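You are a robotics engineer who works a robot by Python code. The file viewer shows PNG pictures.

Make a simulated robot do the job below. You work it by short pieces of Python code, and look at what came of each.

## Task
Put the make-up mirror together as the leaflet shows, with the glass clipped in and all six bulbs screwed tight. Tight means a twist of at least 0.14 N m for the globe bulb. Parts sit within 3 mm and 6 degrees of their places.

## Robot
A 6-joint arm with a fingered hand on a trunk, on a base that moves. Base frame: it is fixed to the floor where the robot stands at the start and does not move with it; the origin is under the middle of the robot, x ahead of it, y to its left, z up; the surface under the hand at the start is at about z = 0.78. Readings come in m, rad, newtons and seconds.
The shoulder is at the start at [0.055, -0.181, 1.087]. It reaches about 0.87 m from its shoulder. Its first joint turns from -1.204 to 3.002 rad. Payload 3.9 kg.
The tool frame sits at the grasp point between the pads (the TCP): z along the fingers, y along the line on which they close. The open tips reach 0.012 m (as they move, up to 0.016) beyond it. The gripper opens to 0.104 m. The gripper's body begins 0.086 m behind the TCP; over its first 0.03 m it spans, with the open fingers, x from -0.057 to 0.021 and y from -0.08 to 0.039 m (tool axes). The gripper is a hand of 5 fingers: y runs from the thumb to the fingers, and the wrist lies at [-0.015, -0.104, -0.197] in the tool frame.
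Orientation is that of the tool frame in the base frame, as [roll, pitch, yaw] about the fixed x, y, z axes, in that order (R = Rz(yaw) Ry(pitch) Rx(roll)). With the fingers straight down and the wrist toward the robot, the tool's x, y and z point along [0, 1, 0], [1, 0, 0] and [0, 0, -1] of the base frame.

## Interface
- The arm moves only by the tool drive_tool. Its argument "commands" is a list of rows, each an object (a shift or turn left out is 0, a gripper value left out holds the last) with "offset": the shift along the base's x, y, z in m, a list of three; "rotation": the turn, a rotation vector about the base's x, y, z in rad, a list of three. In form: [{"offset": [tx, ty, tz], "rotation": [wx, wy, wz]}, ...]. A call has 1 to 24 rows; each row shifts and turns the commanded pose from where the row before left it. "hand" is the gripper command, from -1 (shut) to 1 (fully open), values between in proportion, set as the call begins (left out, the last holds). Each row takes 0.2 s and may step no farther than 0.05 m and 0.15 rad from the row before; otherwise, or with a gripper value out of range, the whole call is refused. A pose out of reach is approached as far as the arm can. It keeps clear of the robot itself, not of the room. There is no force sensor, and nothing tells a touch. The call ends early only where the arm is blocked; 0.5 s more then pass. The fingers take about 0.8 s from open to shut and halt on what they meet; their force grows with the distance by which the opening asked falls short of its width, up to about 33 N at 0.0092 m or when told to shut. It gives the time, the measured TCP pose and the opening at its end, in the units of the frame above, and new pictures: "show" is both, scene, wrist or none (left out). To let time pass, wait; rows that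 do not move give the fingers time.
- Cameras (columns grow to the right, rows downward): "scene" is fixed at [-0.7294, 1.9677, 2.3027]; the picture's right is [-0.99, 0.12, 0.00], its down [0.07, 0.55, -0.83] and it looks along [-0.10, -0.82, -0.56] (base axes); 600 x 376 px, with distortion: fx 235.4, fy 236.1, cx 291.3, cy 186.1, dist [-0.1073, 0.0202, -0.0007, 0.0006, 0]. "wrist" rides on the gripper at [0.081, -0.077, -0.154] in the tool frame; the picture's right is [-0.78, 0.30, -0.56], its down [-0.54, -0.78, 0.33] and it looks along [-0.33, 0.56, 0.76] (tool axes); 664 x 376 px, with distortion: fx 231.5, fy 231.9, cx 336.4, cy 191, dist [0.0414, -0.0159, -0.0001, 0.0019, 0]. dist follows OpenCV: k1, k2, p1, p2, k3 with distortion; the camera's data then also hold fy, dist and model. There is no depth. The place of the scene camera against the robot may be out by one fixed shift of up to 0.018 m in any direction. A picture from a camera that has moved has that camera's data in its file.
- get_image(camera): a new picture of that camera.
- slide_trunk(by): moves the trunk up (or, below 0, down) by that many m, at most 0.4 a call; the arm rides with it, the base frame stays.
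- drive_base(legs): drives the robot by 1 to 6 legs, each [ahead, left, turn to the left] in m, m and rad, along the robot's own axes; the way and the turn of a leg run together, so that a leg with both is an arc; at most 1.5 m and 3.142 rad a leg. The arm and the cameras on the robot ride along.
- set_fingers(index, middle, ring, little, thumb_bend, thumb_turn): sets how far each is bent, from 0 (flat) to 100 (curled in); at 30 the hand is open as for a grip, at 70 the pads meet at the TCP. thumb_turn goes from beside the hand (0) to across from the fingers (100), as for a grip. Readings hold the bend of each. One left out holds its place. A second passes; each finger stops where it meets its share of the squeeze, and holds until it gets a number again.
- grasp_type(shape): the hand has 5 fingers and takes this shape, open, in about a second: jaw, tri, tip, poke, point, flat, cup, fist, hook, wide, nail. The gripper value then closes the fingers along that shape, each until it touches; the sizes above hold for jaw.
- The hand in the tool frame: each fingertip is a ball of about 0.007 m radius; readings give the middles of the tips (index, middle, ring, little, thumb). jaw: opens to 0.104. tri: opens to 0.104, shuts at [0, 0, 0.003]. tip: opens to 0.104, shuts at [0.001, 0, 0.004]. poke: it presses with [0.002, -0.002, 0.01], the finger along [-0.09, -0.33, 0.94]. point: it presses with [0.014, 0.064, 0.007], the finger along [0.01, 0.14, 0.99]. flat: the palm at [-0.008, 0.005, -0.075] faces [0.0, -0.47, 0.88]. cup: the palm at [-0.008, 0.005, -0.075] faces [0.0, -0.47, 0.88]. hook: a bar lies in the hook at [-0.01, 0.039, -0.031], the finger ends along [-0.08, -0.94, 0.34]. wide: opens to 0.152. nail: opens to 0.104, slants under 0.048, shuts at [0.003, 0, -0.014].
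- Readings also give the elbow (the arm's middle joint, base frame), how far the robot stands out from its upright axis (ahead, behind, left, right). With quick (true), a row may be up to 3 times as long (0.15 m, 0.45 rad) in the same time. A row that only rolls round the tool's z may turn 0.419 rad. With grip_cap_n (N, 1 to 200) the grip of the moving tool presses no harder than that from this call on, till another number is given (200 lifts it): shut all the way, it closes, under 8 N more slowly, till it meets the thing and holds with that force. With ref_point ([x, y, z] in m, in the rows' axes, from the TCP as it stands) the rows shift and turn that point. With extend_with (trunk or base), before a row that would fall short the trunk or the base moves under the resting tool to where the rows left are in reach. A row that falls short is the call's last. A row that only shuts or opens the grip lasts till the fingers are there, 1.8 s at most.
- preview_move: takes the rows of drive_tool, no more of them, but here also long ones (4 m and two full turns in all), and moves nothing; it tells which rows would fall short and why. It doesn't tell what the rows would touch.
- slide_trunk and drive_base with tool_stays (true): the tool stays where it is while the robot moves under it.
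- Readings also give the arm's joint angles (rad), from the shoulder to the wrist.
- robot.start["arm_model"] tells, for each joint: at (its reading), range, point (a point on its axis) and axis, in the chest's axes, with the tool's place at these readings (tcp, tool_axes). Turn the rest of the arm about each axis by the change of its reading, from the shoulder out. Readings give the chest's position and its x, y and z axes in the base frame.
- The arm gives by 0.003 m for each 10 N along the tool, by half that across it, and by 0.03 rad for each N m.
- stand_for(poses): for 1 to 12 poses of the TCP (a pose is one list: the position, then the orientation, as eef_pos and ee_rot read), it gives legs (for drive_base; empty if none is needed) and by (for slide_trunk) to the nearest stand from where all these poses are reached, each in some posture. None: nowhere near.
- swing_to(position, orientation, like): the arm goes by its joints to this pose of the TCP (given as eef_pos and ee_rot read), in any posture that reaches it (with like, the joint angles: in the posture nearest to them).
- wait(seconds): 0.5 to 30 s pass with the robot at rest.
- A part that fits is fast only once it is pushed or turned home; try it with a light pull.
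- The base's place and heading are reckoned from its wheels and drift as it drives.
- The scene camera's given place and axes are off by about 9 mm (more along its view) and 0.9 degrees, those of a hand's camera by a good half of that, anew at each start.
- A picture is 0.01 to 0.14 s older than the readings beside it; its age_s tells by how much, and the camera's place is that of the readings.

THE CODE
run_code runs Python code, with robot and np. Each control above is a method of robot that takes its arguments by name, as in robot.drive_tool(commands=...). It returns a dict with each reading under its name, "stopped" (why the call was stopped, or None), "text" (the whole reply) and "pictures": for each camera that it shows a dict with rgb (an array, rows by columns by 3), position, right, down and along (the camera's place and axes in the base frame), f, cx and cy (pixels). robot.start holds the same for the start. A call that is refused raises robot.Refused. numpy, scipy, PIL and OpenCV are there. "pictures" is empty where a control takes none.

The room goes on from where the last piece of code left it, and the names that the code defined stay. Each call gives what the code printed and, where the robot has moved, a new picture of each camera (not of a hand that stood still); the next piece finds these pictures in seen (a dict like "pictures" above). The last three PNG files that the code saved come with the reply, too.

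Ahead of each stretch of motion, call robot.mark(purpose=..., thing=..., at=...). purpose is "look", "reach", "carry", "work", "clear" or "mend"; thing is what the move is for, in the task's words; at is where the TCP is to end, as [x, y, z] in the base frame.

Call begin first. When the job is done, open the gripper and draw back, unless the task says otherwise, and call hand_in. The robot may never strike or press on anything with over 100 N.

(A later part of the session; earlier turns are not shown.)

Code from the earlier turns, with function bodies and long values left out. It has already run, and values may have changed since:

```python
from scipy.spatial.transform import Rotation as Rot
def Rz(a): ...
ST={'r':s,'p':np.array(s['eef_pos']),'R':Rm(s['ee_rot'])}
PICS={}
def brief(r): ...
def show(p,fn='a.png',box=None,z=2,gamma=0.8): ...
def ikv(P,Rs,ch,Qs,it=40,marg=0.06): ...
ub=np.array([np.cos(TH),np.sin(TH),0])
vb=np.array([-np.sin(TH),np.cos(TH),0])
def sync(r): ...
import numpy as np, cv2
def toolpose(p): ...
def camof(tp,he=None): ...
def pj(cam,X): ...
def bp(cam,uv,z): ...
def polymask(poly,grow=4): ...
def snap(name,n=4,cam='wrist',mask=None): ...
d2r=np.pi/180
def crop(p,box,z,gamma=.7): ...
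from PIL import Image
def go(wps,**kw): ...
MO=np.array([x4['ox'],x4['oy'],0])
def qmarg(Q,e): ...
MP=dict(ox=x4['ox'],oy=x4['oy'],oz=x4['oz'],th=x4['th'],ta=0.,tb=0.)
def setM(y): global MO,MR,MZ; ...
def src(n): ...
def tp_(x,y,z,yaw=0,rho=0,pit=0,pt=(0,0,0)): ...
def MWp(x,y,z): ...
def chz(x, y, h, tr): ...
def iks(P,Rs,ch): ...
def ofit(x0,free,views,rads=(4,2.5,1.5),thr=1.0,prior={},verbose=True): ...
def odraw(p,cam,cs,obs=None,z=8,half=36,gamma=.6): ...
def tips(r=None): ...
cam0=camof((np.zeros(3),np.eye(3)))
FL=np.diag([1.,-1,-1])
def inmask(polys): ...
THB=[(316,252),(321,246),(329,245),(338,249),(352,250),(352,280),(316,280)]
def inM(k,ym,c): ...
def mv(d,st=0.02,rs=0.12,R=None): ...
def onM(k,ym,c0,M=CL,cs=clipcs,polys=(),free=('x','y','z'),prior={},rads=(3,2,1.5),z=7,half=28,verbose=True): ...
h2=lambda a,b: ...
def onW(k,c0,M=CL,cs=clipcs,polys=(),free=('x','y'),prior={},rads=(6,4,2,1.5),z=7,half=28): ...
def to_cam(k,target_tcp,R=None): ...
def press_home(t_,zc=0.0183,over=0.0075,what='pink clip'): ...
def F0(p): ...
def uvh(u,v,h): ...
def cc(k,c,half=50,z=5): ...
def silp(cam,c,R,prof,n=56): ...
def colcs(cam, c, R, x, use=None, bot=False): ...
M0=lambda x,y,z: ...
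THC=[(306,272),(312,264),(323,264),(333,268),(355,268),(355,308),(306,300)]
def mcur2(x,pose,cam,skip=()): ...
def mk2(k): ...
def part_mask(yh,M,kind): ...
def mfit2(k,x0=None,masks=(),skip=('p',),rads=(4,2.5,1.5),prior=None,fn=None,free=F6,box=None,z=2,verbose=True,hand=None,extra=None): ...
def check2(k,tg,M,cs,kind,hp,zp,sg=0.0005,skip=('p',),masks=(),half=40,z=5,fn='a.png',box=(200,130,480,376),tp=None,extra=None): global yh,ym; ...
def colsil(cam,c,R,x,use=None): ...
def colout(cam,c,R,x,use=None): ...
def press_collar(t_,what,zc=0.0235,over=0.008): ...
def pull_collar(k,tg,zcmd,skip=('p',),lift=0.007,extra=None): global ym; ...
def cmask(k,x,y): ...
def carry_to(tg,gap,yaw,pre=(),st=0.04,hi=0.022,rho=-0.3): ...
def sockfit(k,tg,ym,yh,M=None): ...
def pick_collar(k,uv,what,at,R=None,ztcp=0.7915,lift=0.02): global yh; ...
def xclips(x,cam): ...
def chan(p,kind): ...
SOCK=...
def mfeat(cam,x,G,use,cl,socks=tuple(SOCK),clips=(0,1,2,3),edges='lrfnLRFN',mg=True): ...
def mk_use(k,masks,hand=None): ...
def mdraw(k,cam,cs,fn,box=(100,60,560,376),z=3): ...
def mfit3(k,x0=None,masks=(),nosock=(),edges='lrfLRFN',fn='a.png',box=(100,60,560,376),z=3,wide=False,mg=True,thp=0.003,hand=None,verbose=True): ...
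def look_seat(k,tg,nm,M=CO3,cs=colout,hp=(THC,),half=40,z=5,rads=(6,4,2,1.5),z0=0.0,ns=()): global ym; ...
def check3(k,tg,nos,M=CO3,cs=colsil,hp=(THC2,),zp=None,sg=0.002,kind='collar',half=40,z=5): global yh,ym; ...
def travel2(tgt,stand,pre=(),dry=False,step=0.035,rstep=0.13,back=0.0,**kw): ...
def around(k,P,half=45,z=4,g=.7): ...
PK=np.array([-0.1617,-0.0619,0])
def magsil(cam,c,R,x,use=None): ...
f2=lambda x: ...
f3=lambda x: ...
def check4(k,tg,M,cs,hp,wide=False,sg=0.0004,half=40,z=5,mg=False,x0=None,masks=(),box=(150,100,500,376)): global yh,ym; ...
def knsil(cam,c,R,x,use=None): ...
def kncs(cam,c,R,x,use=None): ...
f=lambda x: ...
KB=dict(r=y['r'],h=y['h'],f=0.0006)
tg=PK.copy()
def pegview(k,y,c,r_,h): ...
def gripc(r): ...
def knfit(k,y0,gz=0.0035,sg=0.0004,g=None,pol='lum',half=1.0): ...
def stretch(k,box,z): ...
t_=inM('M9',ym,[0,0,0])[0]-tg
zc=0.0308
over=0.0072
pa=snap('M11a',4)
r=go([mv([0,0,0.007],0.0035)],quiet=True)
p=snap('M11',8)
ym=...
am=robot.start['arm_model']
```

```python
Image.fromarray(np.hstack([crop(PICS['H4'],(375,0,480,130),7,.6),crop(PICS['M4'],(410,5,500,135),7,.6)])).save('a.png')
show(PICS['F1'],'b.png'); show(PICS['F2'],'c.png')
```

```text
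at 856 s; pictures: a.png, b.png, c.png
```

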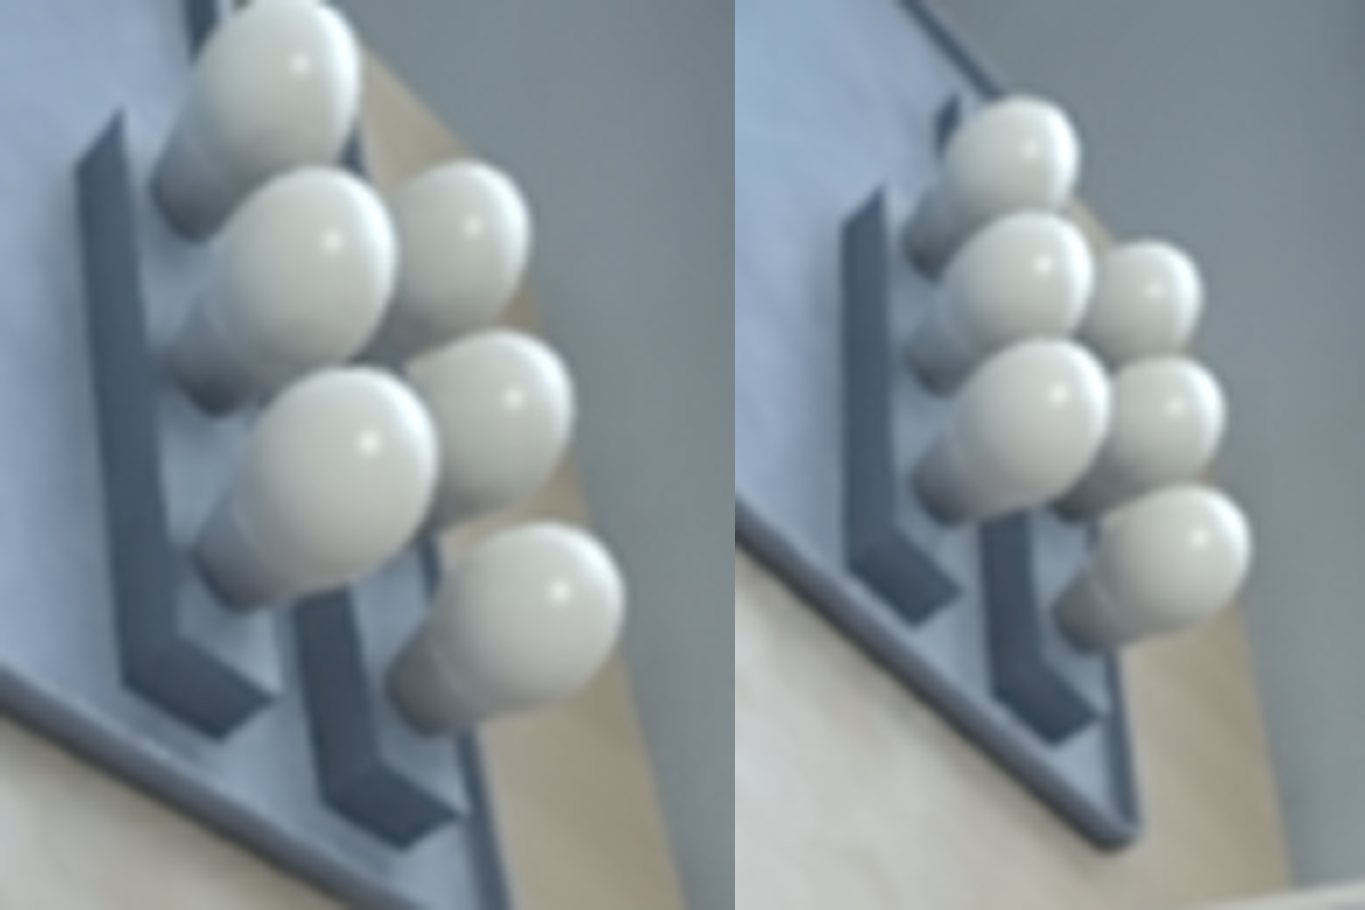

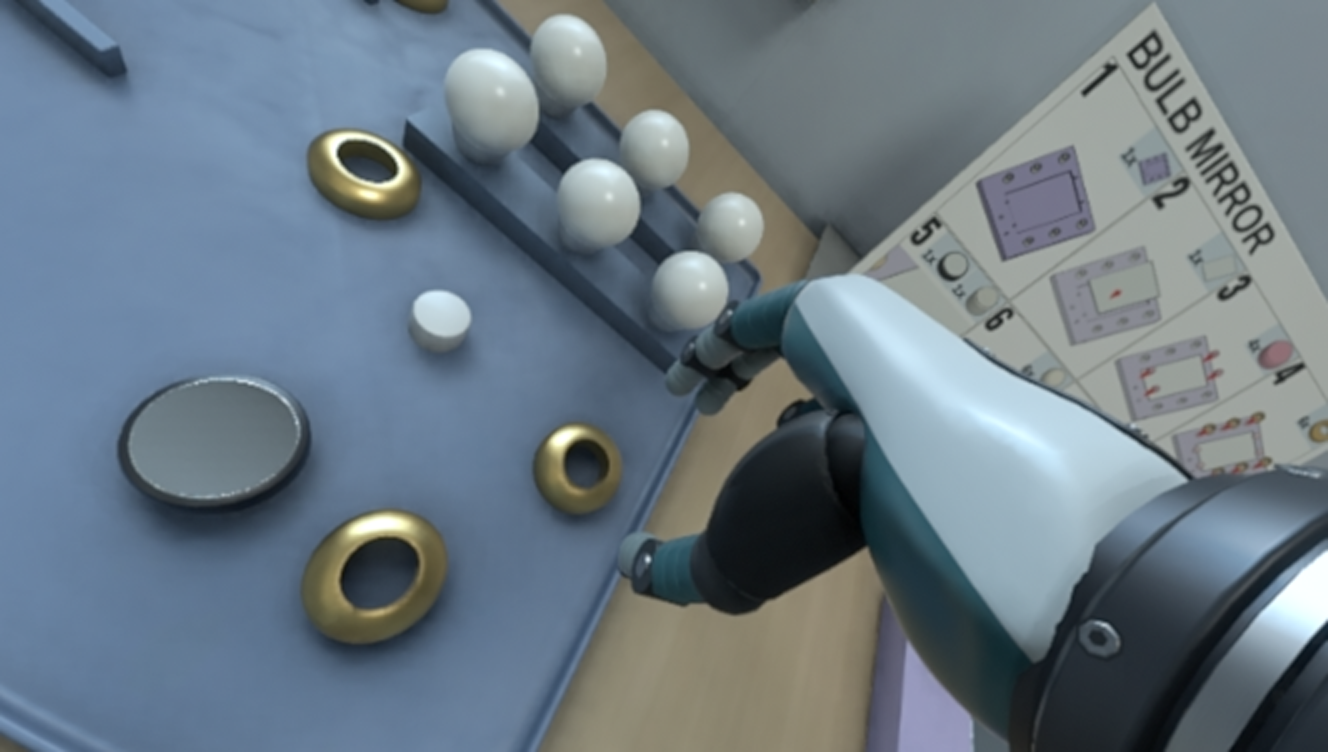

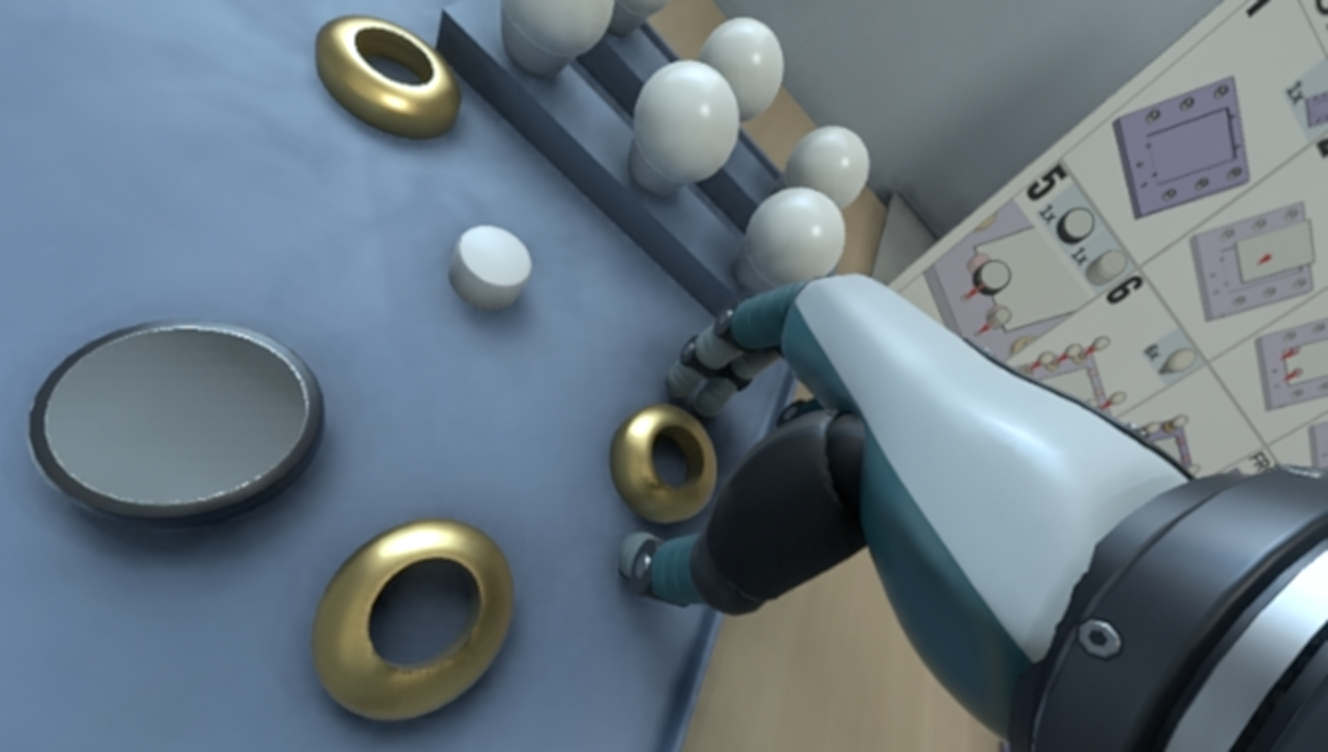

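```python
def sph(cam,c,r,n=48):
    d=c-cam[0]; L=np.linalg.norm(d); d=d/L; e1=cam[1][0]-d*(cam[1][0]@d); e1/=np.linalg.norm(e1); e2=np.cross(d,e1); th=2*np.pi*(np.arange(n)+.5)/n
    s=r/L; N=np.sqrt(1-s*s)*(np.cos(th)[:,None]*e1+np.sin(th)[:,None]*e2)-s*d; return c+r*N,N
def globe(cam,c,R,x,use=None,kind='neutral',cut=-0.35):
    X,N=sph(cam,c,x['r']); up=(N@R[:,2]); 
    u=(lambda uv,X_:(((X_-c)@R[:,2])>cut*x['r'])&(use(uv,X_) if use is not None else True)); return [(X,N,kind,u)]
pts={'F1':[(245.5,50),(299,102),(345,145),(284,29),(327,74),(365,113)],'F2':[None,(343,60),(398,117),None,(371,34),(414,82)]}
cams={k:camof(toolpose(PICS[k])) for k in pts}; x0={'r':0.022,'z':0.843}
for i,uv in enumerate(pts['F1']):
    P=bp(cams['F1'],[uv],0.843)[0]; x0[f'x{i}']=P[0]; x0[f'y{i}']=P[1]
def mkf(k): return lambda x:(cams[k],sum([globe(cams[k],np.array([x[f'x{i}'],x[f'y{i}'],x['z']]),np.eye(3),x,kind='lumg') for i in range(6) if pts[k][i]],[]))
V=[(PICS[k],mkf(k)) for k in pts]
yb=ofit(x0,list(x0),V,rads=(5,3,2,1.5),thr=1.5)
ims=[]
for (p,f) in V:
    cam,cs=f(yb); a=crop(p,(200,0,460,190),3,.7).copy()
    for c in cs:
        for q in pj(cam,c[0]): cv2.circle(a,tuple(((q-[200,0]+.5)*3).astype(int)),1,(255,0,0),-1)
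    ims.append(a)
Image.fromarray(np.hstack(ims)).save('a.png')
```

```text
n 302 med 0.182 r=23.36(0.05) z=829.35(0.23) x0=721.43(0.26) y0=510.69(0.17) x1=732.25(0.44) y1=441.07(0.12) x2=742.99(0.33) y2=368.36(0.09) x3=797.47(0.36) y3=521.63(0.19) x4=808.87(0.60) y4=452.27(0.15) x5=819.56(0.44) y5=379.35(0.11)
at 856 s; pictures: a.png
```

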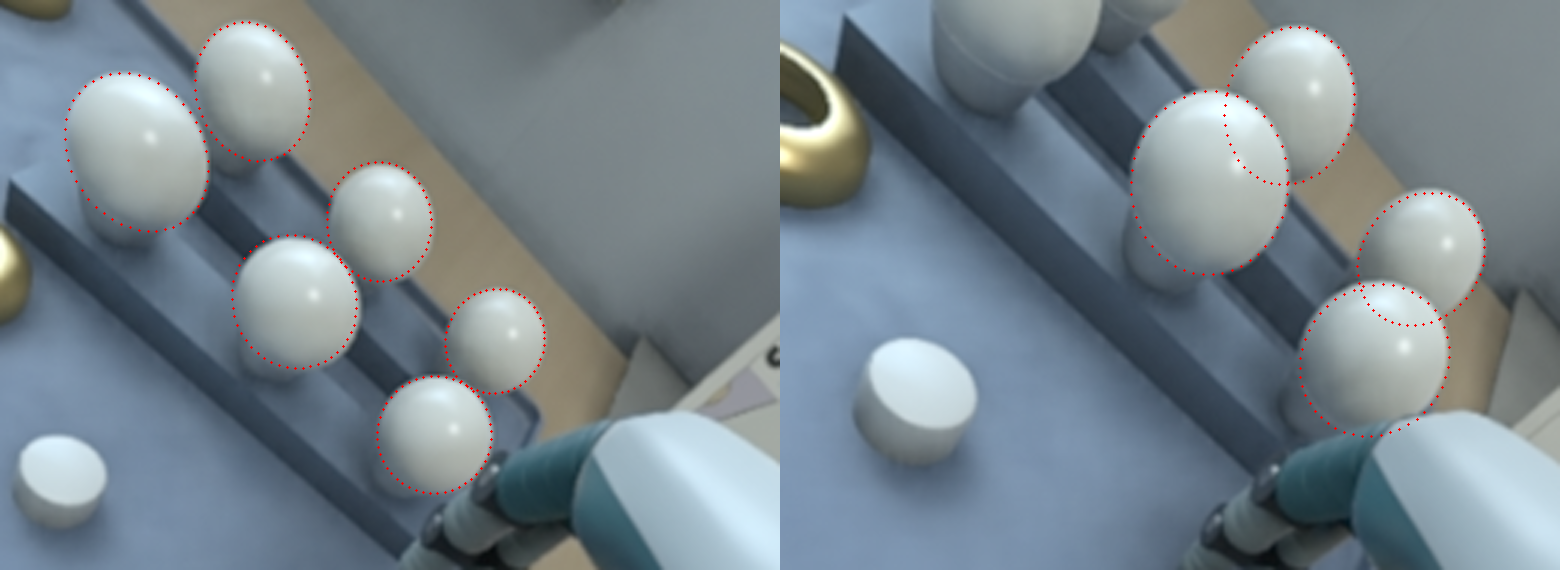

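```python
pts2={'F1':[(245.5,50),(299,102),(345,145),(284,29),(327,74),(365,113)],'F2':[(343,60),(398,117)],'H4':[(424,67),(451,87)],'M4':[(452,64),(472,85)],'L2':[(443,110),(466,99)],'L3':[(425,123),(450,110),(476,153)]}
cams={k:camof(toolpose(PICS[k])) for k in pts2}; x0={'r':0.0225,'z':0.835}
for k in pts2:
    for i,uv in enumerate(pts2[k]):
        d=bp(cams[k],[uv],0.835)[0]; x0[f'x{k}{i}']=d[0]; x0[f'y{k}{i}']=d[1]
def mkf(k): return lambda x:(cams[k],sum([globe(cams[k],np.array([x[f'x{k}{i}'],x[f'y{k}{i}'],x['z']]),np.eye(3),x,kind='lumg',cut=-0.2) for i in range(len(pts2[k]))],[]))
V=[(PICS[k],mkf(k)) for k in pts2]
yb=ofit(x0,list(x0),V,rads=(4,3,2,1.5),thr=2)
ims=[]
for (p,f) in V:
    cam,cs=f(yb); m=np.mean([pj(cam,c[0]).mean(0) for c in cs[:2]],0).round().astype(int); m=np.clip(m,[60,60],[604,316]); a=crop(p,(m[0]-60,m[1]-60,m[0]+60,m[1]+60),4,.7).copy()
    for c in cs:
        for q in pj(cam,c[0]): cv2.circle(a,tuple(((q-m+60+.5)*4).astype(int)),1,(255,0,0),-1)
    ims.append(a)
Image.fromarray(np.vstack([np.hstack(ims[:3]),np.hstack(ims[3:])])).save('a.png')
```

```text
n 469 med 0.06 r=22.97(0.11) z=832.10(0.67) xF10=718.63(0.68) yF10=508.84(0.45) xF11=729.42(0.72) yF11=438.65(0.22) xF12=739.79(0.76) yF12=368.35(0.10) xF13=793.57(0.95) yF13=519.66(0.48) xF14=804.32(0.99) yF14=449.66(0.26) xF15=815.31(1.03) yF15=379.13(0.09) xF20=726.93(1.29) yF20=439.95(0.31) xF21=737.52(1.38) yF21=370.09(0.17) xH40=737.03(0.92) yH40=371.87(1.62) xH41=812.01(1.24) yH41=382.85(1.67) xM40=732.13(0.94) yM40=389.95(2.25) xM41=807.68(1.23) yM41=402.43(2.28) xL20=718.23(1.88) yL20=517.32(0.32) xL21=793.75(2.36) yL21=528.33(0.39) xL30=716.08(1.45) yL30=517.95(0.26) xL31=790.93(1.82) yL31=528.83(0.31) xL32=802.29(1.88) yL32=458.67(0.12)
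at 856 s; pictures: a.png
```

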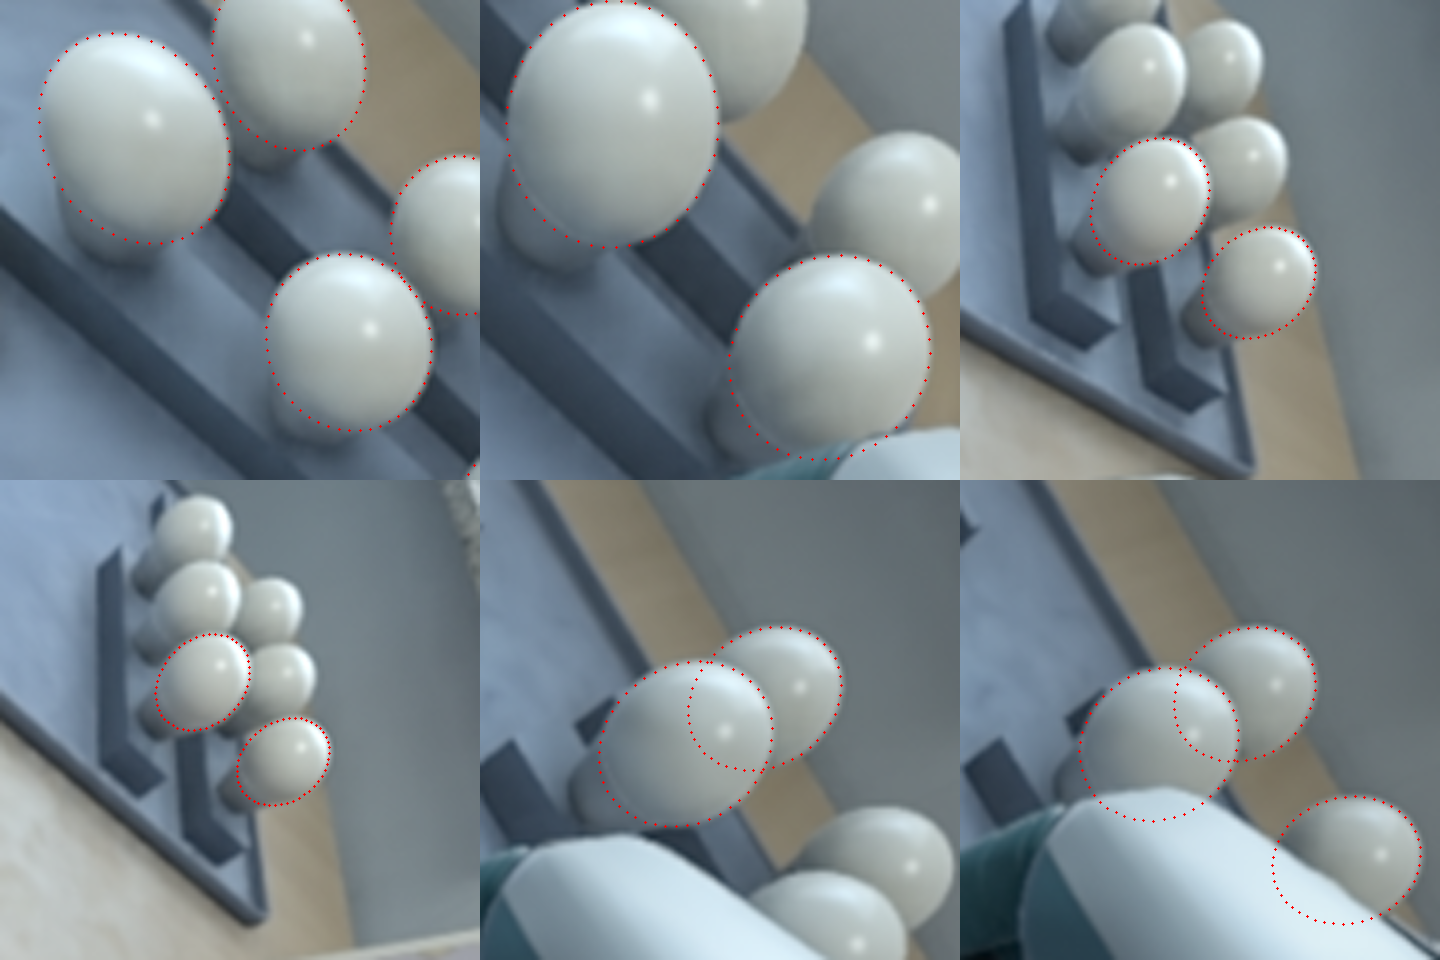

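```python
for rho in (-20,20): print(rho,(tp_(0,0,0,0,rho)[1]@[-0.015,-0.104,-0.197]).round(3))
src('chz'); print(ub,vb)
def yawrange(P,st,tr,rho,mm=0.12,y0s=(0,40,-40,80),step=10):
    """continuous yaw range at P (original frame) from stand st=(u,v,h)"""
    b=st[0]*ub+st[1]*vb; ch=chz(b[0],b[1],st[2],tr); best=None
    Rs=[tp_(0,0,0,y,rho)[1] for y in y0s]; Q,m=iks([P]*len(y0s),Rs,ch); i=int(np.argmax(m))
    if m[i]<mm: return None
    out=[]; Qc=np.array([Q[i],Q[i]]); ys=np.array([y0s[i]]*2,float); alive=np.array([True,True]); lim=ys.copy()
    for n in range(36):
        ys=ys+np.array([-step,step])*alive; Qn,e=ikv([P,P],[tp_(0,0,0,y,rho)[1] for y in ys],ch,Qc,it=12,marg=0.0); mg=qmarg(Qn,e)
        alive&=(mg>mm)&(np.abs(Qn-Qc).max(1)<0.6); lim[alive]=ys[alive]; Qc[alive]=Qn[alive]
        if not alive.any(): break
    return lim
S0={k:np.array([0.7243,-0.0558,0.858])+Rz(0.1114)@np.r_[SOCK[k],0] for k in SOCK}
import time; t0=time.time()
for st in [(0.128,0.11,0.29),(0.03,0.12,0.35),(0.12,0.25,0.3),(0.12,0.0,0.3)]:
    for rho in (0,-15,-28,-37): print(st,rho,{k:(lambda v:None if v is None else v.astype(int).tolist())(yawrange(S0[k],st,0.15,rho)) for k in S0})
print(time.time()-t0)
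```

```text
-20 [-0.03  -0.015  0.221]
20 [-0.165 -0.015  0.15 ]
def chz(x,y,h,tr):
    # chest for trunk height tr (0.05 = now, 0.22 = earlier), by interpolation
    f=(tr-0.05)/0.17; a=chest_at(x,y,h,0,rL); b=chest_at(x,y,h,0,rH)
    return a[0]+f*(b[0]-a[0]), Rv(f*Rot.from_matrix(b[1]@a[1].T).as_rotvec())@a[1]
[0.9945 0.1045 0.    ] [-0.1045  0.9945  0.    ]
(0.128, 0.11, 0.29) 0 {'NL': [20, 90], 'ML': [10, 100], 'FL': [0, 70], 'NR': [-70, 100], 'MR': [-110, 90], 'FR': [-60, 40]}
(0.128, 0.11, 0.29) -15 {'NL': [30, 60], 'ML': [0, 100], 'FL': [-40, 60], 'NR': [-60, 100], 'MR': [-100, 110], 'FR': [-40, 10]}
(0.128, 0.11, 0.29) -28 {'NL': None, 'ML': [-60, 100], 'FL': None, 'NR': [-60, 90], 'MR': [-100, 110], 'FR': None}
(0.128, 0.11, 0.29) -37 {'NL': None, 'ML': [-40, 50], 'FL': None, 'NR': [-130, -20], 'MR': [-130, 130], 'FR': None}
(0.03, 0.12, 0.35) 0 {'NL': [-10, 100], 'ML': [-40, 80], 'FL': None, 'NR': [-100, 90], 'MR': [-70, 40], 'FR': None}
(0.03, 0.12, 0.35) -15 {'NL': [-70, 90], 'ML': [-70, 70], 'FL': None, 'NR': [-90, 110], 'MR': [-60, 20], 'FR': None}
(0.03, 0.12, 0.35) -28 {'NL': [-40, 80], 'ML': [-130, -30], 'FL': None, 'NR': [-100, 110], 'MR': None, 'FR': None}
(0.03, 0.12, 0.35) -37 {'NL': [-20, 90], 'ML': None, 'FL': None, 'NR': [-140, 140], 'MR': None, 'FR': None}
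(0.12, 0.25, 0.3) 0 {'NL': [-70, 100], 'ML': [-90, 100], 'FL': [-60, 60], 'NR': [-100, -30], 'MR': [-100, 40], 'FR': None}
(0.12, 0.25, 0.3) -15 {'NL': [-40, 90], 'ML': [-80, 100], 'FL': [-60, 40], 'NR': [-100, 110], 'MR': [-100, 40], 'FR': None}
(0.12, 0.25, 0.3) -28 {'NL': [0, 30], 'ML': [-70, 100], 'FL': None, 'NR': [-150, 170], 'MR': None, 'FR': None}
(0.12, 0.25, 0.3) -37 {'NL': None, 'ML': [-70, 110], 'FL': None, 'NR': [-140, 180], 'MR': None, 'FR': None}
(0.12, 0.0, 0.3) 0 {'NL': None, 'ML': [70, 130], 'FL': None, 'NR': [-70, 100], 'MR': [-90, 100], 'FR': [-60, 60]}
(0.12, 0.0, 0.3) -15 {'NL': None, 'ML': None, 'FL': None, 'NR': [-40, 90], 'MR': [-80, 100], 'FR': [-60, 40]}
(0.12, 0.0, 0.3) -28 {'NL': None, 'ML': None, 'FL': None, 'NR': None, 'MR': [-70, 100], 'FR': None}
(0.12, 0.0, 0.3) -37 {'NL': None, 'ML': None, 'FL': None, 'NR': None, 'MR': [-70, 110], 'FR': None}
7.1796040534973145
at 856 s; pictures: none, as the robot has not moved
```

```python
def yawranges(P,ch,rho,mm=0.12,step=10,y0s=(0,40,-40,80),yb=0):
    P=np.array(P); n=len(P); best=np.full(n,-9.); Q0=np.zeros((n,7)); Y0=np.zeros(n)
    for y in y0s:
        Q,m=iks(P,[tp_(0,0,0,y+yb,rho)[1]]*n,ch); i=m>best; best[i]=m[i]; Q0[i]=Q[i]; Y0[i]=y+yb
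    PP=np.vstack([P,P]); Qc=np.vstack([Q0,Q0]); ys=np.r_[Y0,Y0]; sg=np.r_[-np.ones(n),np.ones(n)]; alive=np.r_[best,best]>mm; lim=ys.copy(); R0=tp_(0,0,0,0,rho)[1]
    for k in range(34):
        i=np.where(alive)[0]
        if not len(i): break
        ys[i]+=sg[i]*step; Rs=Rot.from_euler('z',ys[i][:,None],degrees=True).as_matrix()@R0
        Qn,e=ikv(PP[i],Rs,ch,Qc[i],it=8,marg=0.0); ok=(qmarg(Qn,e)>mm)&(np.abs(Qn-Qc[i]).max(1)<0.6); alive[i[~ok]]=False; lim[i[ok]]=ys[i[ok]]; Qc[i[ok]]=Qn[ok]
    return lim[:n],lim[n:]
rs=np.arange(0.50,0.80,0.04); bs=np.arange(-80,-9,10); P=np.array([[r_*np.cos(b*d2r),r_*np.sin(b*d2r),0.858] for r_ in rs for b in bs])
t0=time.time()
for tr in (0.05,0.15,0.25):
    for rho in (0,-20,-35):
        lo,hi=yawranges(P,chz(0,0,0,tr),rho,yb=-20); w=(hi-lo).reshape(len(rs),-1); lo=lo.reshape(w.shape); hi=hi.reshape(w.shape)
        print(tr,rho,' | '.join(f'r{r_:.2f} b{bs[j]} [{int(lo[i,j])},{int(hi[i,j])}]={int(w[i,j])}' for i,r_ in enumerate(rs) for j in [w[i].argmax()]))
print(time.time()-t0)
```

```text
0.05 0 r0.50 b-30 [-10,80]=90 | r0.54 b-30 [-20,70]=90 | r0.58 b-30 [-40,70]=110 | r0.62 b-30 [-70,70]=140 | r0.66 b-30 [-80,70]=150 | r0.70 b-30 [-100,70]=170 | r0.74 b-40 [-110,60]=170 | r0.78 b-50 [-130,40]=170
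0.05 -20 r0.50 b-40 [-30,50]=80 | r0.54 b-40 [20,40]=20 | r0.58 b-80 [60,60]=0 | r0.62 b-50 [30,90]=60 | r0.66 b-50 [-70,70]=140 | r0.70 b-20 [-70,70]=140 | r0.74 b-30 [-120,50]=170 | r0.78 b-60 [-120,60]=180
0.05 -35 r0.50 b-50 [20,90]=70 | r0.54 b-50 [-10,110]=120 | r0.58 b-50 [-50,0]=50 | r0.62 b-50 [-100,-50]=50 | r0.66 b-20 [-30,40]=70 | r0.70 b-60 [-50,70]=120 | r0.74 b-60 [-110,130]=240 | r0.78 b-70 [-80,40]=120
0.15 0 r0.50 b-40 [-80,100]=180 | r0.54 b-40 [-80,90]=170 | r0.58 b-40 [-90,90]=180 | r0.62 b-40 [-100,80]=180 | r0.66 b-30 [-120,80]=200 | r0.70 b-50 [-120,70]=190 | r0.74 b-50 [-130,50]=180 | r0.78 b-60 [-130,20]=150
0.15 -20 r0.50 b-50 [40,220]=180 | r0.54 b-50 [-80,110]=190 | r0.58 b-50 [-80,100]=180 | r0.62 b-50 [-90,90]=180 | r0.66 b-30 [-110,110]=220 | r0.70 b-60 [-150,110]=260 | r0.74 b-60 [-160,110]=270 | r0.78 b-60 [-160,20]=180
0.15 -35 r0.50 b-50 [-100,20]=120 | r0.54 b-50 [-120,200]=320 | r0.58 b-50 [-140,40]=180 | r0.62 b-50 [-150,60]=210 | r0.66 b-50 [-160,90]=250 | r0.70 b-60 [-160,160]=320 | r0.74 b-60 [-170,150]=320 | r0.78 b-70 [20,140]=120
0.25 0 r0.50 b-50 [-110,110]=220 | r0.54 b-40 [-120,100]=220 | r0.58 b-40 [-130,110]=240 | r0.62 b-50 [-130,90]=220 | r0.66 b-60 [-150,70]=220 | r0.70 b-60 [-150,40]=190 | r0.74 b-60 [-130,20]=150 | r0.78 b-60 [-100,0]=100
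0.25 -20 r0.50 b-60 [-150,180]=330 | r0.54 b-60 [-150,170]=320 | r0.58 b-60 [-160,160]=320 | r0.62 b-40 [-170,150]=320 | r0.66 b-50 [-180,140]=320 | r0.70 b-70 [-180,130]=310 | r0.74 b-70 [-200,30]=230 | r0.78 b-80 [-170,-30]=140
0.25 -35 r0.50 b-60 [-130,190]=320 | r0.54 b-60 [-140,180]=320 | r0.58 b-60 [-150,170]=320 | r0.62 b-60 [-160,170]=330 | r0.66 b-60 [-160,160]=320 | r0.70 b-70 [-170,150]=320 | r0.74 b-80 [-40,130]=170 | r0.78 b-80 [60,120]=60
2.956922769546509
at 856 s; pictures: none, as the robot has not moved
```

```python
rs=np.array([0.55,0.60,0.64,0.675,0.71]); bs=np.arange(-80,-19,5); P=np.array([[r_*np.cos(b*d2r),r_*np.sin(b*d2r),0.858] for r_ in rs for b in bs])
for tr in (0.2,0.23,0.26,0.3):
    for rho in (0,-10,-20):
        lo,hi=yawranges(P,chz(0,0,0,tr),rho,yb=-20); w=(hi-lo).reshape(len(rs),-1); lo=lo.reshape(w.shape); hi=hi.reshape(w.shape)
        print(tr,rho,' | '.join(f'r{r_:.2f} b{bs[w[i]>=w[i].max()-10].min()}..{bs[w[i]>=w[i].max()-10].max()} [{int(lo[i,j])},{int(hi[i,j])}]={int(w[i,j])}' for i,r_ in enumerate(rs) for j in [w[i].argmax()]))
print(ST['r']['chest position'],chz(*ST['r']['robot x, y, heading'],0.15)[0]); print({k:v for k,v in ST['r'].items() if 'stand' in k or 'trunk' in k})
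cam=camof(toolpose(PICS['K1'])); print('wall foot',bp(cam,[(291,187),(297,130)],0.0),'bench far edge',bp(cam,[(403,295),(407,370),(378,218)],0.7805))
def tri2(pairs):
    A=np.zeros((3,3)); b=np.zeros(3)
    for k,uv in pairs:
        cam=camof(toolpose(PICS[k])); d=bp(cam,[uv],cam[0][2]+0.1)[0]-cam[0]; d/=np.linalg.norm(d); M_=np.eye(3)-np.outer(d,d); A+=M_; b+=M_@cam[0]
    return np.linalg.solve(A,b)
print('sill end',tri2([('L1',(527,108)),('L2',(566,95)),('H4',(546,93)),('M4',(552,101))]))
show(PICS['L2'],'a.png',box=(380,0,664,250),z=3)
```

```text
0.2 0 r0.55 b-50..-40 [-100,100]=200 | r0.60 b-50..-35 [-110,90]=200 | r0.64 b-45..-35 [-120,100]=220 | r0.68 b-55..-45 [-140,70]=210 | r0.71 b-55..-55 [-150,50]=200
0.2 -10 r0.55 b-50..-35 [-90,110]=200 | r0.60 b-55..-30 [-120,100]=220 | r0.64 b-35..-35 [-140,110]=250 | r0.68 b-45..-45 [-160,90]=250 | r0.71 b-55..-55 [-170,70]=240
0.2 -20 r0.55 b-55..-55 [-120,140]=260 | r0.60 b-55..-55 [-130,130]=260 | r0.64 b-60..-30 [-160,160]=320 | r0.68 b-60..-40 [-170,150]=320 | r0.71 b-65..-55 [-180,140]=320
0.23 0 r0.55 b-50..-40 [-110,100]=210 | r0.60 b-35..-35 [-140,100]=240 | r0.64 b-55..-45 [-150,80]=230 | r0.68 b-55..-55 [-160,60]=220 | r0.71 b-60..-55 [-150,40]=190
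0.23 -10 r0.55 b-55..-55 [-110,120]=230 | r0.60 b-30..-30 [-160,120]=280 | r0.64 b-60..-40 [-140,120]=260 | r0.68 b-60..-60 [-150,130]=280 | r0.71 b-65..-65 [-190,60]=250
0.23 -20 r0.55 b-60..-60 [-150,170]=320 | r0.60 b-60..-25 [-160,160]=320 | r0.64 b-60..-35 [-170,150]=320 | r0.68 b-65..-45 [-170,150]=320 | r0.71 b-70..-60 [-190,130]=320
0.26 0 r0.55 b-55..-40 [-120,110]=230 | r0.60 b-55..-40 [-130,110]=240 | r0.64 b-55..-55 [-170,80]=250 | r0.68 b-60..-60 [-160,50]=210 | r0.71 b-60..-60 [-140,30]=170
0.26 -10 r0.55 b-60..-60 [-130,130]=260 | r0.60 b-40..-40 [-160,150]=310 | r0.64 b-60..-50 [-160,140]=300 | r0.68 b-65..-60 [-190,90]=280 | r0.71 b-70..-70 [-190,40]=230
0.26 -20 r0.55 b-60..-60 [-150,170]=320 | r0.60 b-65..-30 [-160,160]=320 | r0.64 b-65..-40 [-170,150]=320 | r0.68 b-70..-50 [-180,140]=320 | r0.71 b-75..-65 [-190,130]=320
0.3 0 r0.55 b-45..-40 [-150,120]=270 | r0.60 b-60..-55 [-170,90]=260 | r0.64 b-60..-60 [-160,60]=220 | r0.68 b-60..-55 [-140,40]=180 | r0.71 b-65..-60 [-130,20]=150
0.3 -10 r0.55 b-65..-35 [-160,160]=320 | r0.60 b-65..-50 [-180,140]=320 | r0.64 b-65..-65 [-180,130]=310 | r0.68 b-70..-70 [-200,60]=260 | r0.71 b-70..-65 [-160,20]=180
0.3 -20 r0.55 b-70..-30 [-170,160]=330 | r0.60 b-70..-40 [-170,150]=320 | r0.64 b-75..-50 [-180,140]=320 | r0.68 b-75..-60 [-190,130]=320 | r0.71 b-80..-80 [-190,110]=300
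[-0.0008, 0.1156, 1.2449] [0.0114 0.1155 1.2466]
{'trunk travel left (down, up)': [-0.349, 0.108], 'stands out': [0.489, 0.284, 0.284, 0.592]}
wall foot [[0.9543 1.2282 0.    ]
 [0.8853 1.5836 0.    ]] bench far edge [[0.9487 0.7235 0.7805]
 [0.9597 0.6347 0.7805]
 [0.8868 0.8252 0.7805]]
sill end [1.0271 0.4777 0.9088]
at 856 s; pictures: a.png
```

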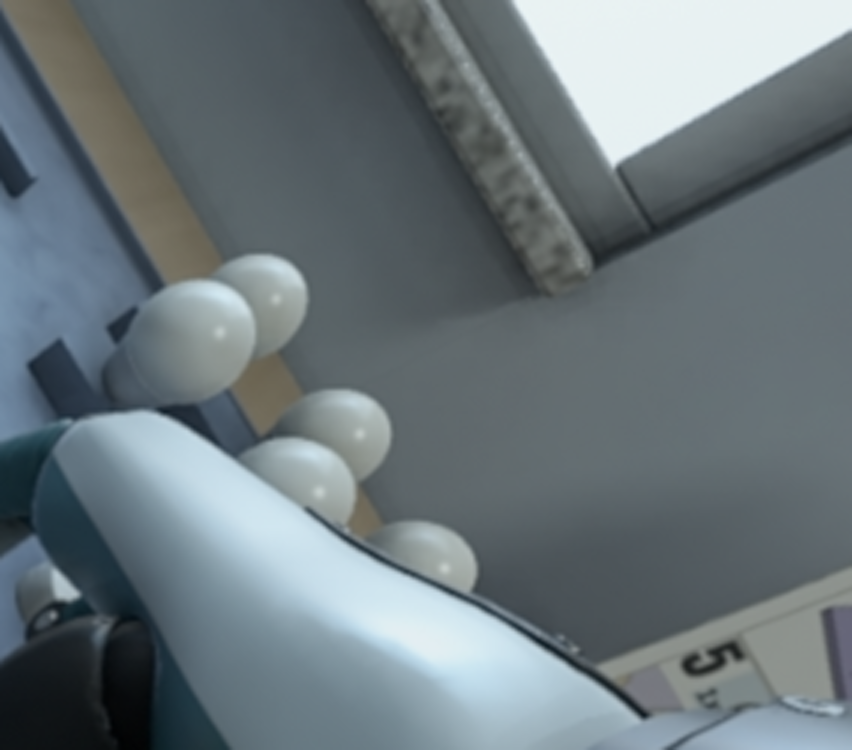

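```python
print((np.array(ST['r']['fingertips'])*1000).round(0))
robot.mark(purpose='clear',thing='white knob',at=[round(float(v),3) for v in ST['p']+[0,0,0.1]])
r=go([mv([0,0,0.002]),mv([0,0,0.012],0.01)],hand=-0.3,grip_cap_n=30,quiet=True)
r=robot.slide_trunk(by=0.085); sync(r); brief(r); print(r['trunk travel left (down, up)'],r['chest position'],r['chest axes'],chz(*r['robot x, y, heading'],0.235))
p=snap('N0',8); ym=mfit3('N0',mg=False,box=(0,0,664,376),z=2)
```

```text
[[  9.  16.   5.]
 [ -9.  15.   5.]
 [-25.  -6. -64.]
 [-37.  -6. -69.]
 [  1. -18.   3.]]
t 858.8 pos [0.5759, -0.118, 0.9219] rot [-3.136, 0.001, 3.12] gap 0.0358 q [0.265, 0.85, 0.0, 1.421, 1.431, -1.525, -1.234] stopped None
[-0.434, 0.023] [-0.0081, 0.1126, 1.3308] [[0.9246, 0.3809, -0.0026], [-0.3809, 0.9246, 0.0039], [0.0038, -0.0026, 1.0]] (array([0.0003, 0.11  , 1.332 ]), array([[ 0.9244, -0.3814, -0.0033],
       [ 0.3814,  0.9244, -0.004 ],
       [ 0.0045,  0.0025,  1.    ]]))
N0 9 tcp [ 0.5743 -0.1181  0.9223] err mm [-1.5833 -0.142   0.3863] rot err [ 0.0008  0.0047 -0.0038]
n 213 med 0.151 ox=725.24(0.13) oy=-34.43(0.05) oz=802.66(0.13) th=137.52(0.41) ta=2.05(1.27) tb=-1.99(0.86)
at 859 s; pictures: scene, wrist, a.png
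```

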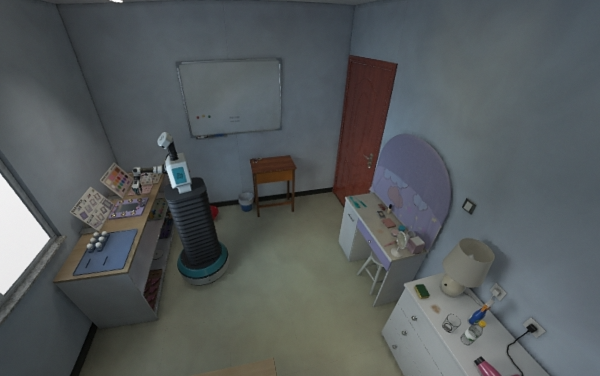

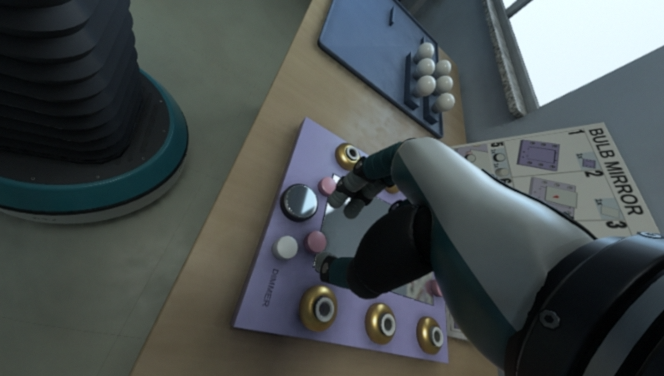

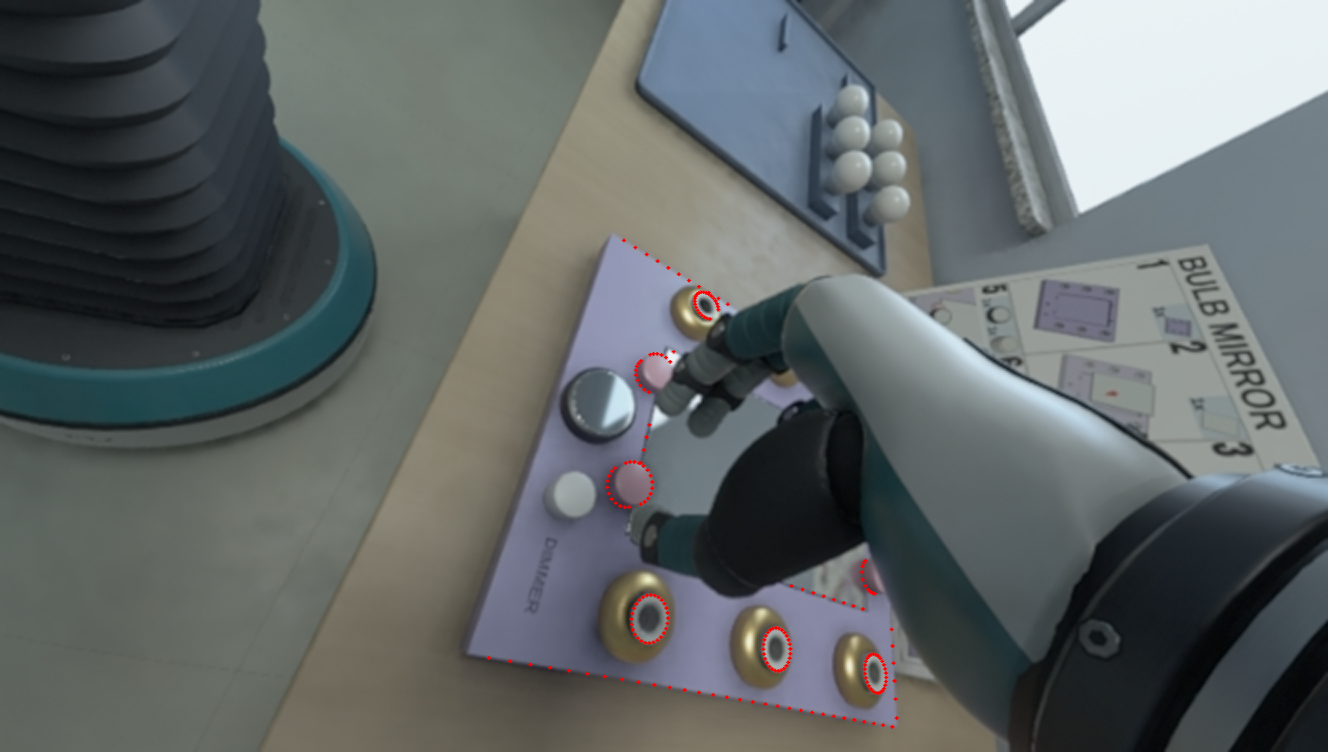

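```python
setM(dict(ym,ta=0,tb=0)); TR=0.235
def F0i(p): return Rz(0.1114-MP['th'])@(np.array(p,float)-MO)+[0.7243,-0.0558,0]
def rng_at(P,st,rho,tr=TR):
    b=st[0]*ub+st[1]*vb; lo,hi=yawranges([P],chz(b[0],b[1],st[2],tr),rho,yb=np.degrees(st[2])-20,step=5); return int(lo[0]),int(hi[0])
BL={0:(0.717,0.5177),1:(0.7275,0.448),2:(0.738,0.378),3:(0.792,0.5285),4:(0.802,0.4587),5:(0.813,0.389)}
B0={i:F0i([*BL[i],0.835]) for i in BL}; print({i:(round(B0[i]@ub,3),round(B0[i]@vb,3)) for i in B0})
for k,sts in {'FR':[(0.138,-0.2,1.03),(0.138,-0.2,1.12),(0.138,-0.15,0.95),(0.138,-0.24,1.1)],'MR':[(0.135,-0.05,0.65),(0.135,-0.1,0.75),(0.13,-0.05,0.5),(0.1,-0.15,0.9)],'NR':[(0.135,0.1,0.3),(0.1,0.05,0.4),(0.05,-0.05,0.65)]}.items():
    for st in sts: print(k,st,[rng_at(S0[k],st,rho) for rho in (0,-10,-20)])
for st in [(0.11,0.40,1.0),(0.12,0.30,1.0),(0.12,0.25,1.05)]: print('b0',st,rng_at(B0[0],st,0),rng_at(B0[0]+[0,0,0.08],st,0),'b3',rng_at(B0[3],st,0))
```

```text
{0: (np.float64(0.778), np.float64(0.417)), 1: (np.float64(0.78), np.float64(0.347)), 2: (np.float64(0.781), np.float64(0.276)), 3: (np.float64(0.854), np.float64(0.418)), 4: (np.float64(0.855), np.float64(0.348)), 5: (np.float64(0.857), np.float64(0.277))}
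FR (0.138, -0.2, 1.03) [(-100, 124), (-130, 149), (-120, 169)]
FR (0.138, -0.2, 1.12) [(-85, 34), (-95, 174), (-110, 174)]
FR (0.138, -0.15, 0.95) [(-100, 114), (-130, 139), (-125, 164)]
FR (0.138, -0.24, 1.1) [(-101, 128), (-101, 158), (-116, 173)]
MR (0.135, -0.05, 0.65) [(-87, 137), (-87, 147), (-97, 157)]
MR (0.135, -0.1, 0.75) [(-77, 142), (-77, 152), (-87, 167)]
MR (0.13, -0.05, 0.5) [(-121, 123), (-106, 148), (-111, 153)]
MR (0.1, -0.15, 0.9) [(-73, 151), (-78, 161), (-98, 186)]
NR (0.135, 0.1, 0.3) [(-102, 117), (-102, 122), (-107, 132)]
NR (0.1, 0.05, 0.4) [(-97, 122), (-97, 127), (-102, 137)]
NR (0.05, -0.05, 0.65) [(-82, 137), (-82, 147), (-92, 157)]
b0 (0.11, 0.4, 1.0) (-77, 117) (-62, 142) b3 (-37, 72)
b0 (0.12, 0.3, 1.0) (-57, 112) (-77, 132) b3 (-17, 72)
b0 (0.12, 0.25, 1.05) (-44, 110) (-64, 130) b3 (-4, 65)
at 859 s; pictures: none, as the robot has not moved
```

```python
TB=uvh(0.125,0.32,1.0)
robot.mark(purpose='reach',thing='globe bulb 1',at=[0.717,0.518,0.837])
r=travel2(tp_(BL[0][0]-0.004,BL[0][1]-0.003,0.905,65,-0.3),TB,hand=0.13)
if r: p=snap('N1',8); show(p,'a.png'); tips()
```

```text
arm to [ 0.635 -0.102  0.905] yaw 28.7 margin 0.47 hand path x [0.64 0.66 0.68 0.7  0.71 0.71 0.72 0.72 0.72 0.71] base u max 0.125
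t 864.0 pos [0.7098, 0.519, 0.9085] rot [-3.139, -0.004, 2.71] gap 0.0574 q [0.145, 0.703, 0.0, 1.6, 0.764, -1.094, -0.098] stopped None
[0.0784, 0.3334, 1.033] 
N1 9 tcp [0.7082 0.52   0.9076] err mm [-1.5552  0.9936 -0.9155] rot err [ 0.001   0.0019 -0.0027]
tips [[9.0, 35.2, 3.5], [-8.7, 36.4, 4.4], [0.4, -37.0, 3.2]] z [0.9049 0.904  0.9054]
at 864 s; pictures: scene, wrist, a.png
```

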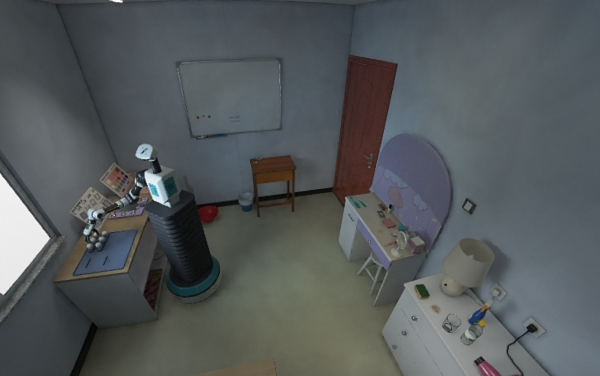

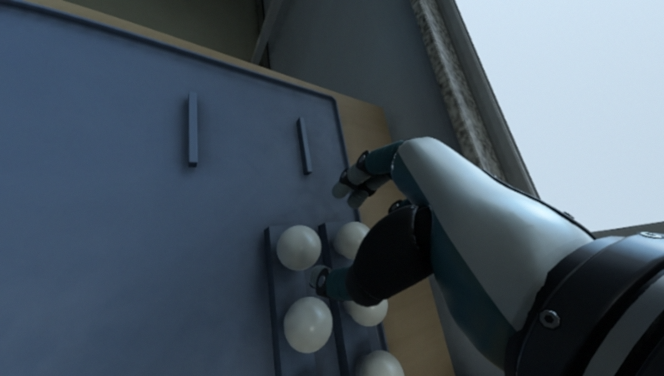

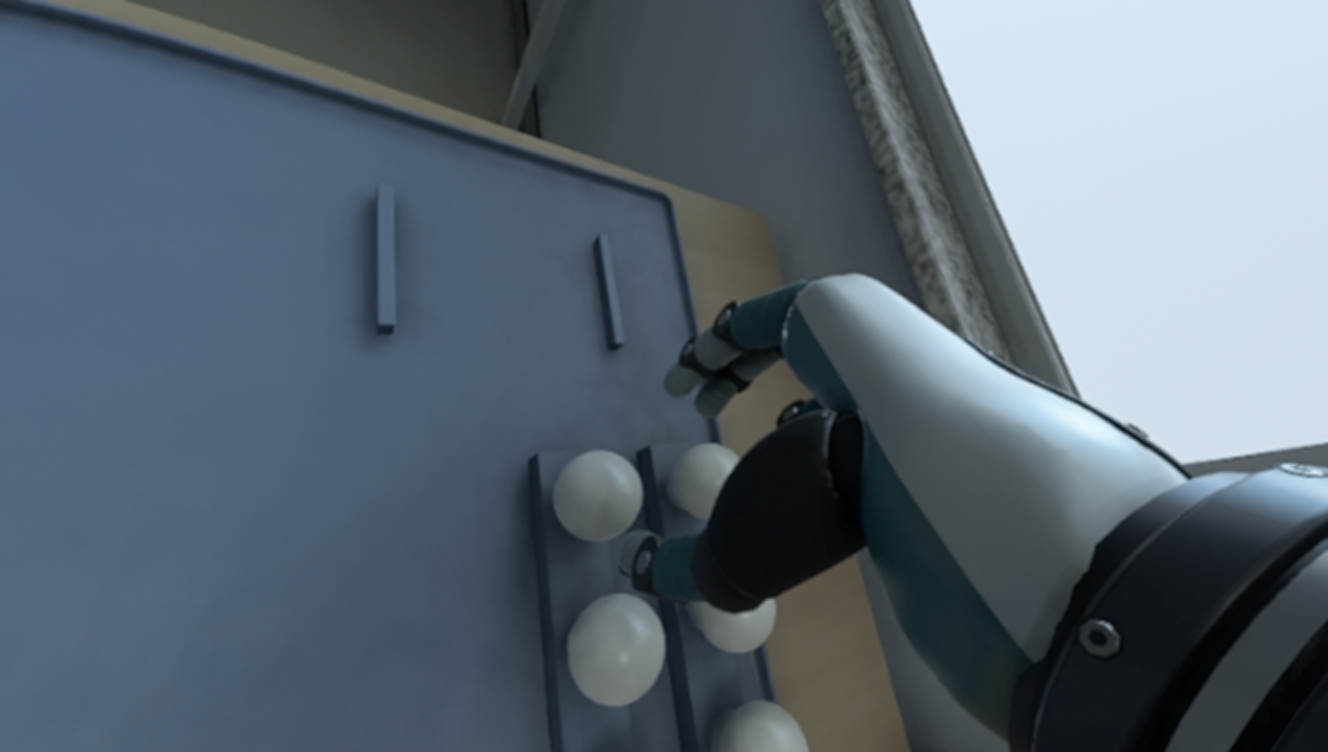

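```python
GB=dict(r=0.0228); ZG=0.8330
def gl(cam,c,R,x,use=None): return globe(cam,c,R,x,use,kind='neutral',cut=-0.45)
def findbulb(k,uv,free=('x','y'),hp=(THC,),z=None):
    cam=camof(toolpose(PICS[k])); return onW(k,bp(cam,[uv],z or ZG)[0],M=GB,cs=gl,polys=hp,free=free,half=36,z=6,rads=(5,3,2,1.5))
c=findbulb('N1',(299,247.5),free=('x','y','z')); print(c); c=findbulb('N1',(299,247.5)); print(c); im1=onM.im
c1=findbulb('N1',(308,324),free=('x','y','z')); print(c1)
R=tp_(0,0,0,65,-0.3)[1]; t=c-R@[0,0,0.003]; pt_=to_cam('N1',t)
r=go([(pt_+[0,0,0.03],R,0.025),(pt_+[0,0,0.008],R,0.012),(pt_,R,0.008)]); tips()
p=snap('N2',8); use=inmask((THC,))
f=lambda x:(cam0,gl(cam0,np.array([x['x'],x['y'],x['z']]),FL,x,use))
y=ofit(dict(GB,x=0,y=0,z=0.003),['x','y','z'],[(p,f)],rads=(5,3,2,1.5)); im2=odraw(p,*f(y),ofit.obs[0],z=9,half=48)
T_=toolpose(p); print(T_[0]+T_[1]@[y['x'],y['y'],y['z']])
Image.fromarray(np.hstack([cv2.resize(im1,im2.shape[:2]),im2])).save('a.png')
```

```text
n 44 med 0.18 x=-1.78(0.28) y=-0.19(0.15) z=4.55(0.59)
[0.7075 0.5155 0.8376]
n 45 med 0.365 x=-0.18(0.13) y=0.49(0.10)
[0.7091 0.5162 0.833 ]
n 39 med 0.161 x=-1.92(0.43) y=1.71(0.23) z=4.61(0.84)
[0.7173 0.447  0.8376]
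t 865.3 pos [0.71, 0.5131, 0.8376] rot [-3.139, -0.004, 2.71] gap 0.0574 q [0.157, 0.599, 0.0, 1.407, 0.737, -0.958, -0.244] stopped None
  err mm [-0.6 -2.1  0.7] rad [0.004 0.003 0.005]
tips [[9.0, 35.2, 3.5], [-8.7, 36.4, 4.4], [0.4, -37.0, 3.2]] z [0.834  0.8331 0.8345]
N2 9 tcp [0.71   0.5138 0.8346] err mm [-0.6914 -1.3481 -2.3335] rot err [0.0045 0.0061 0.0024]
n 40 med 0.271 x=0.12(0.20) y=0.77(0.22) z=1.63(0.37)
[0.7102 0.5146 0.8329]
at 865 s; pictures: scene, wrist, a.png
```

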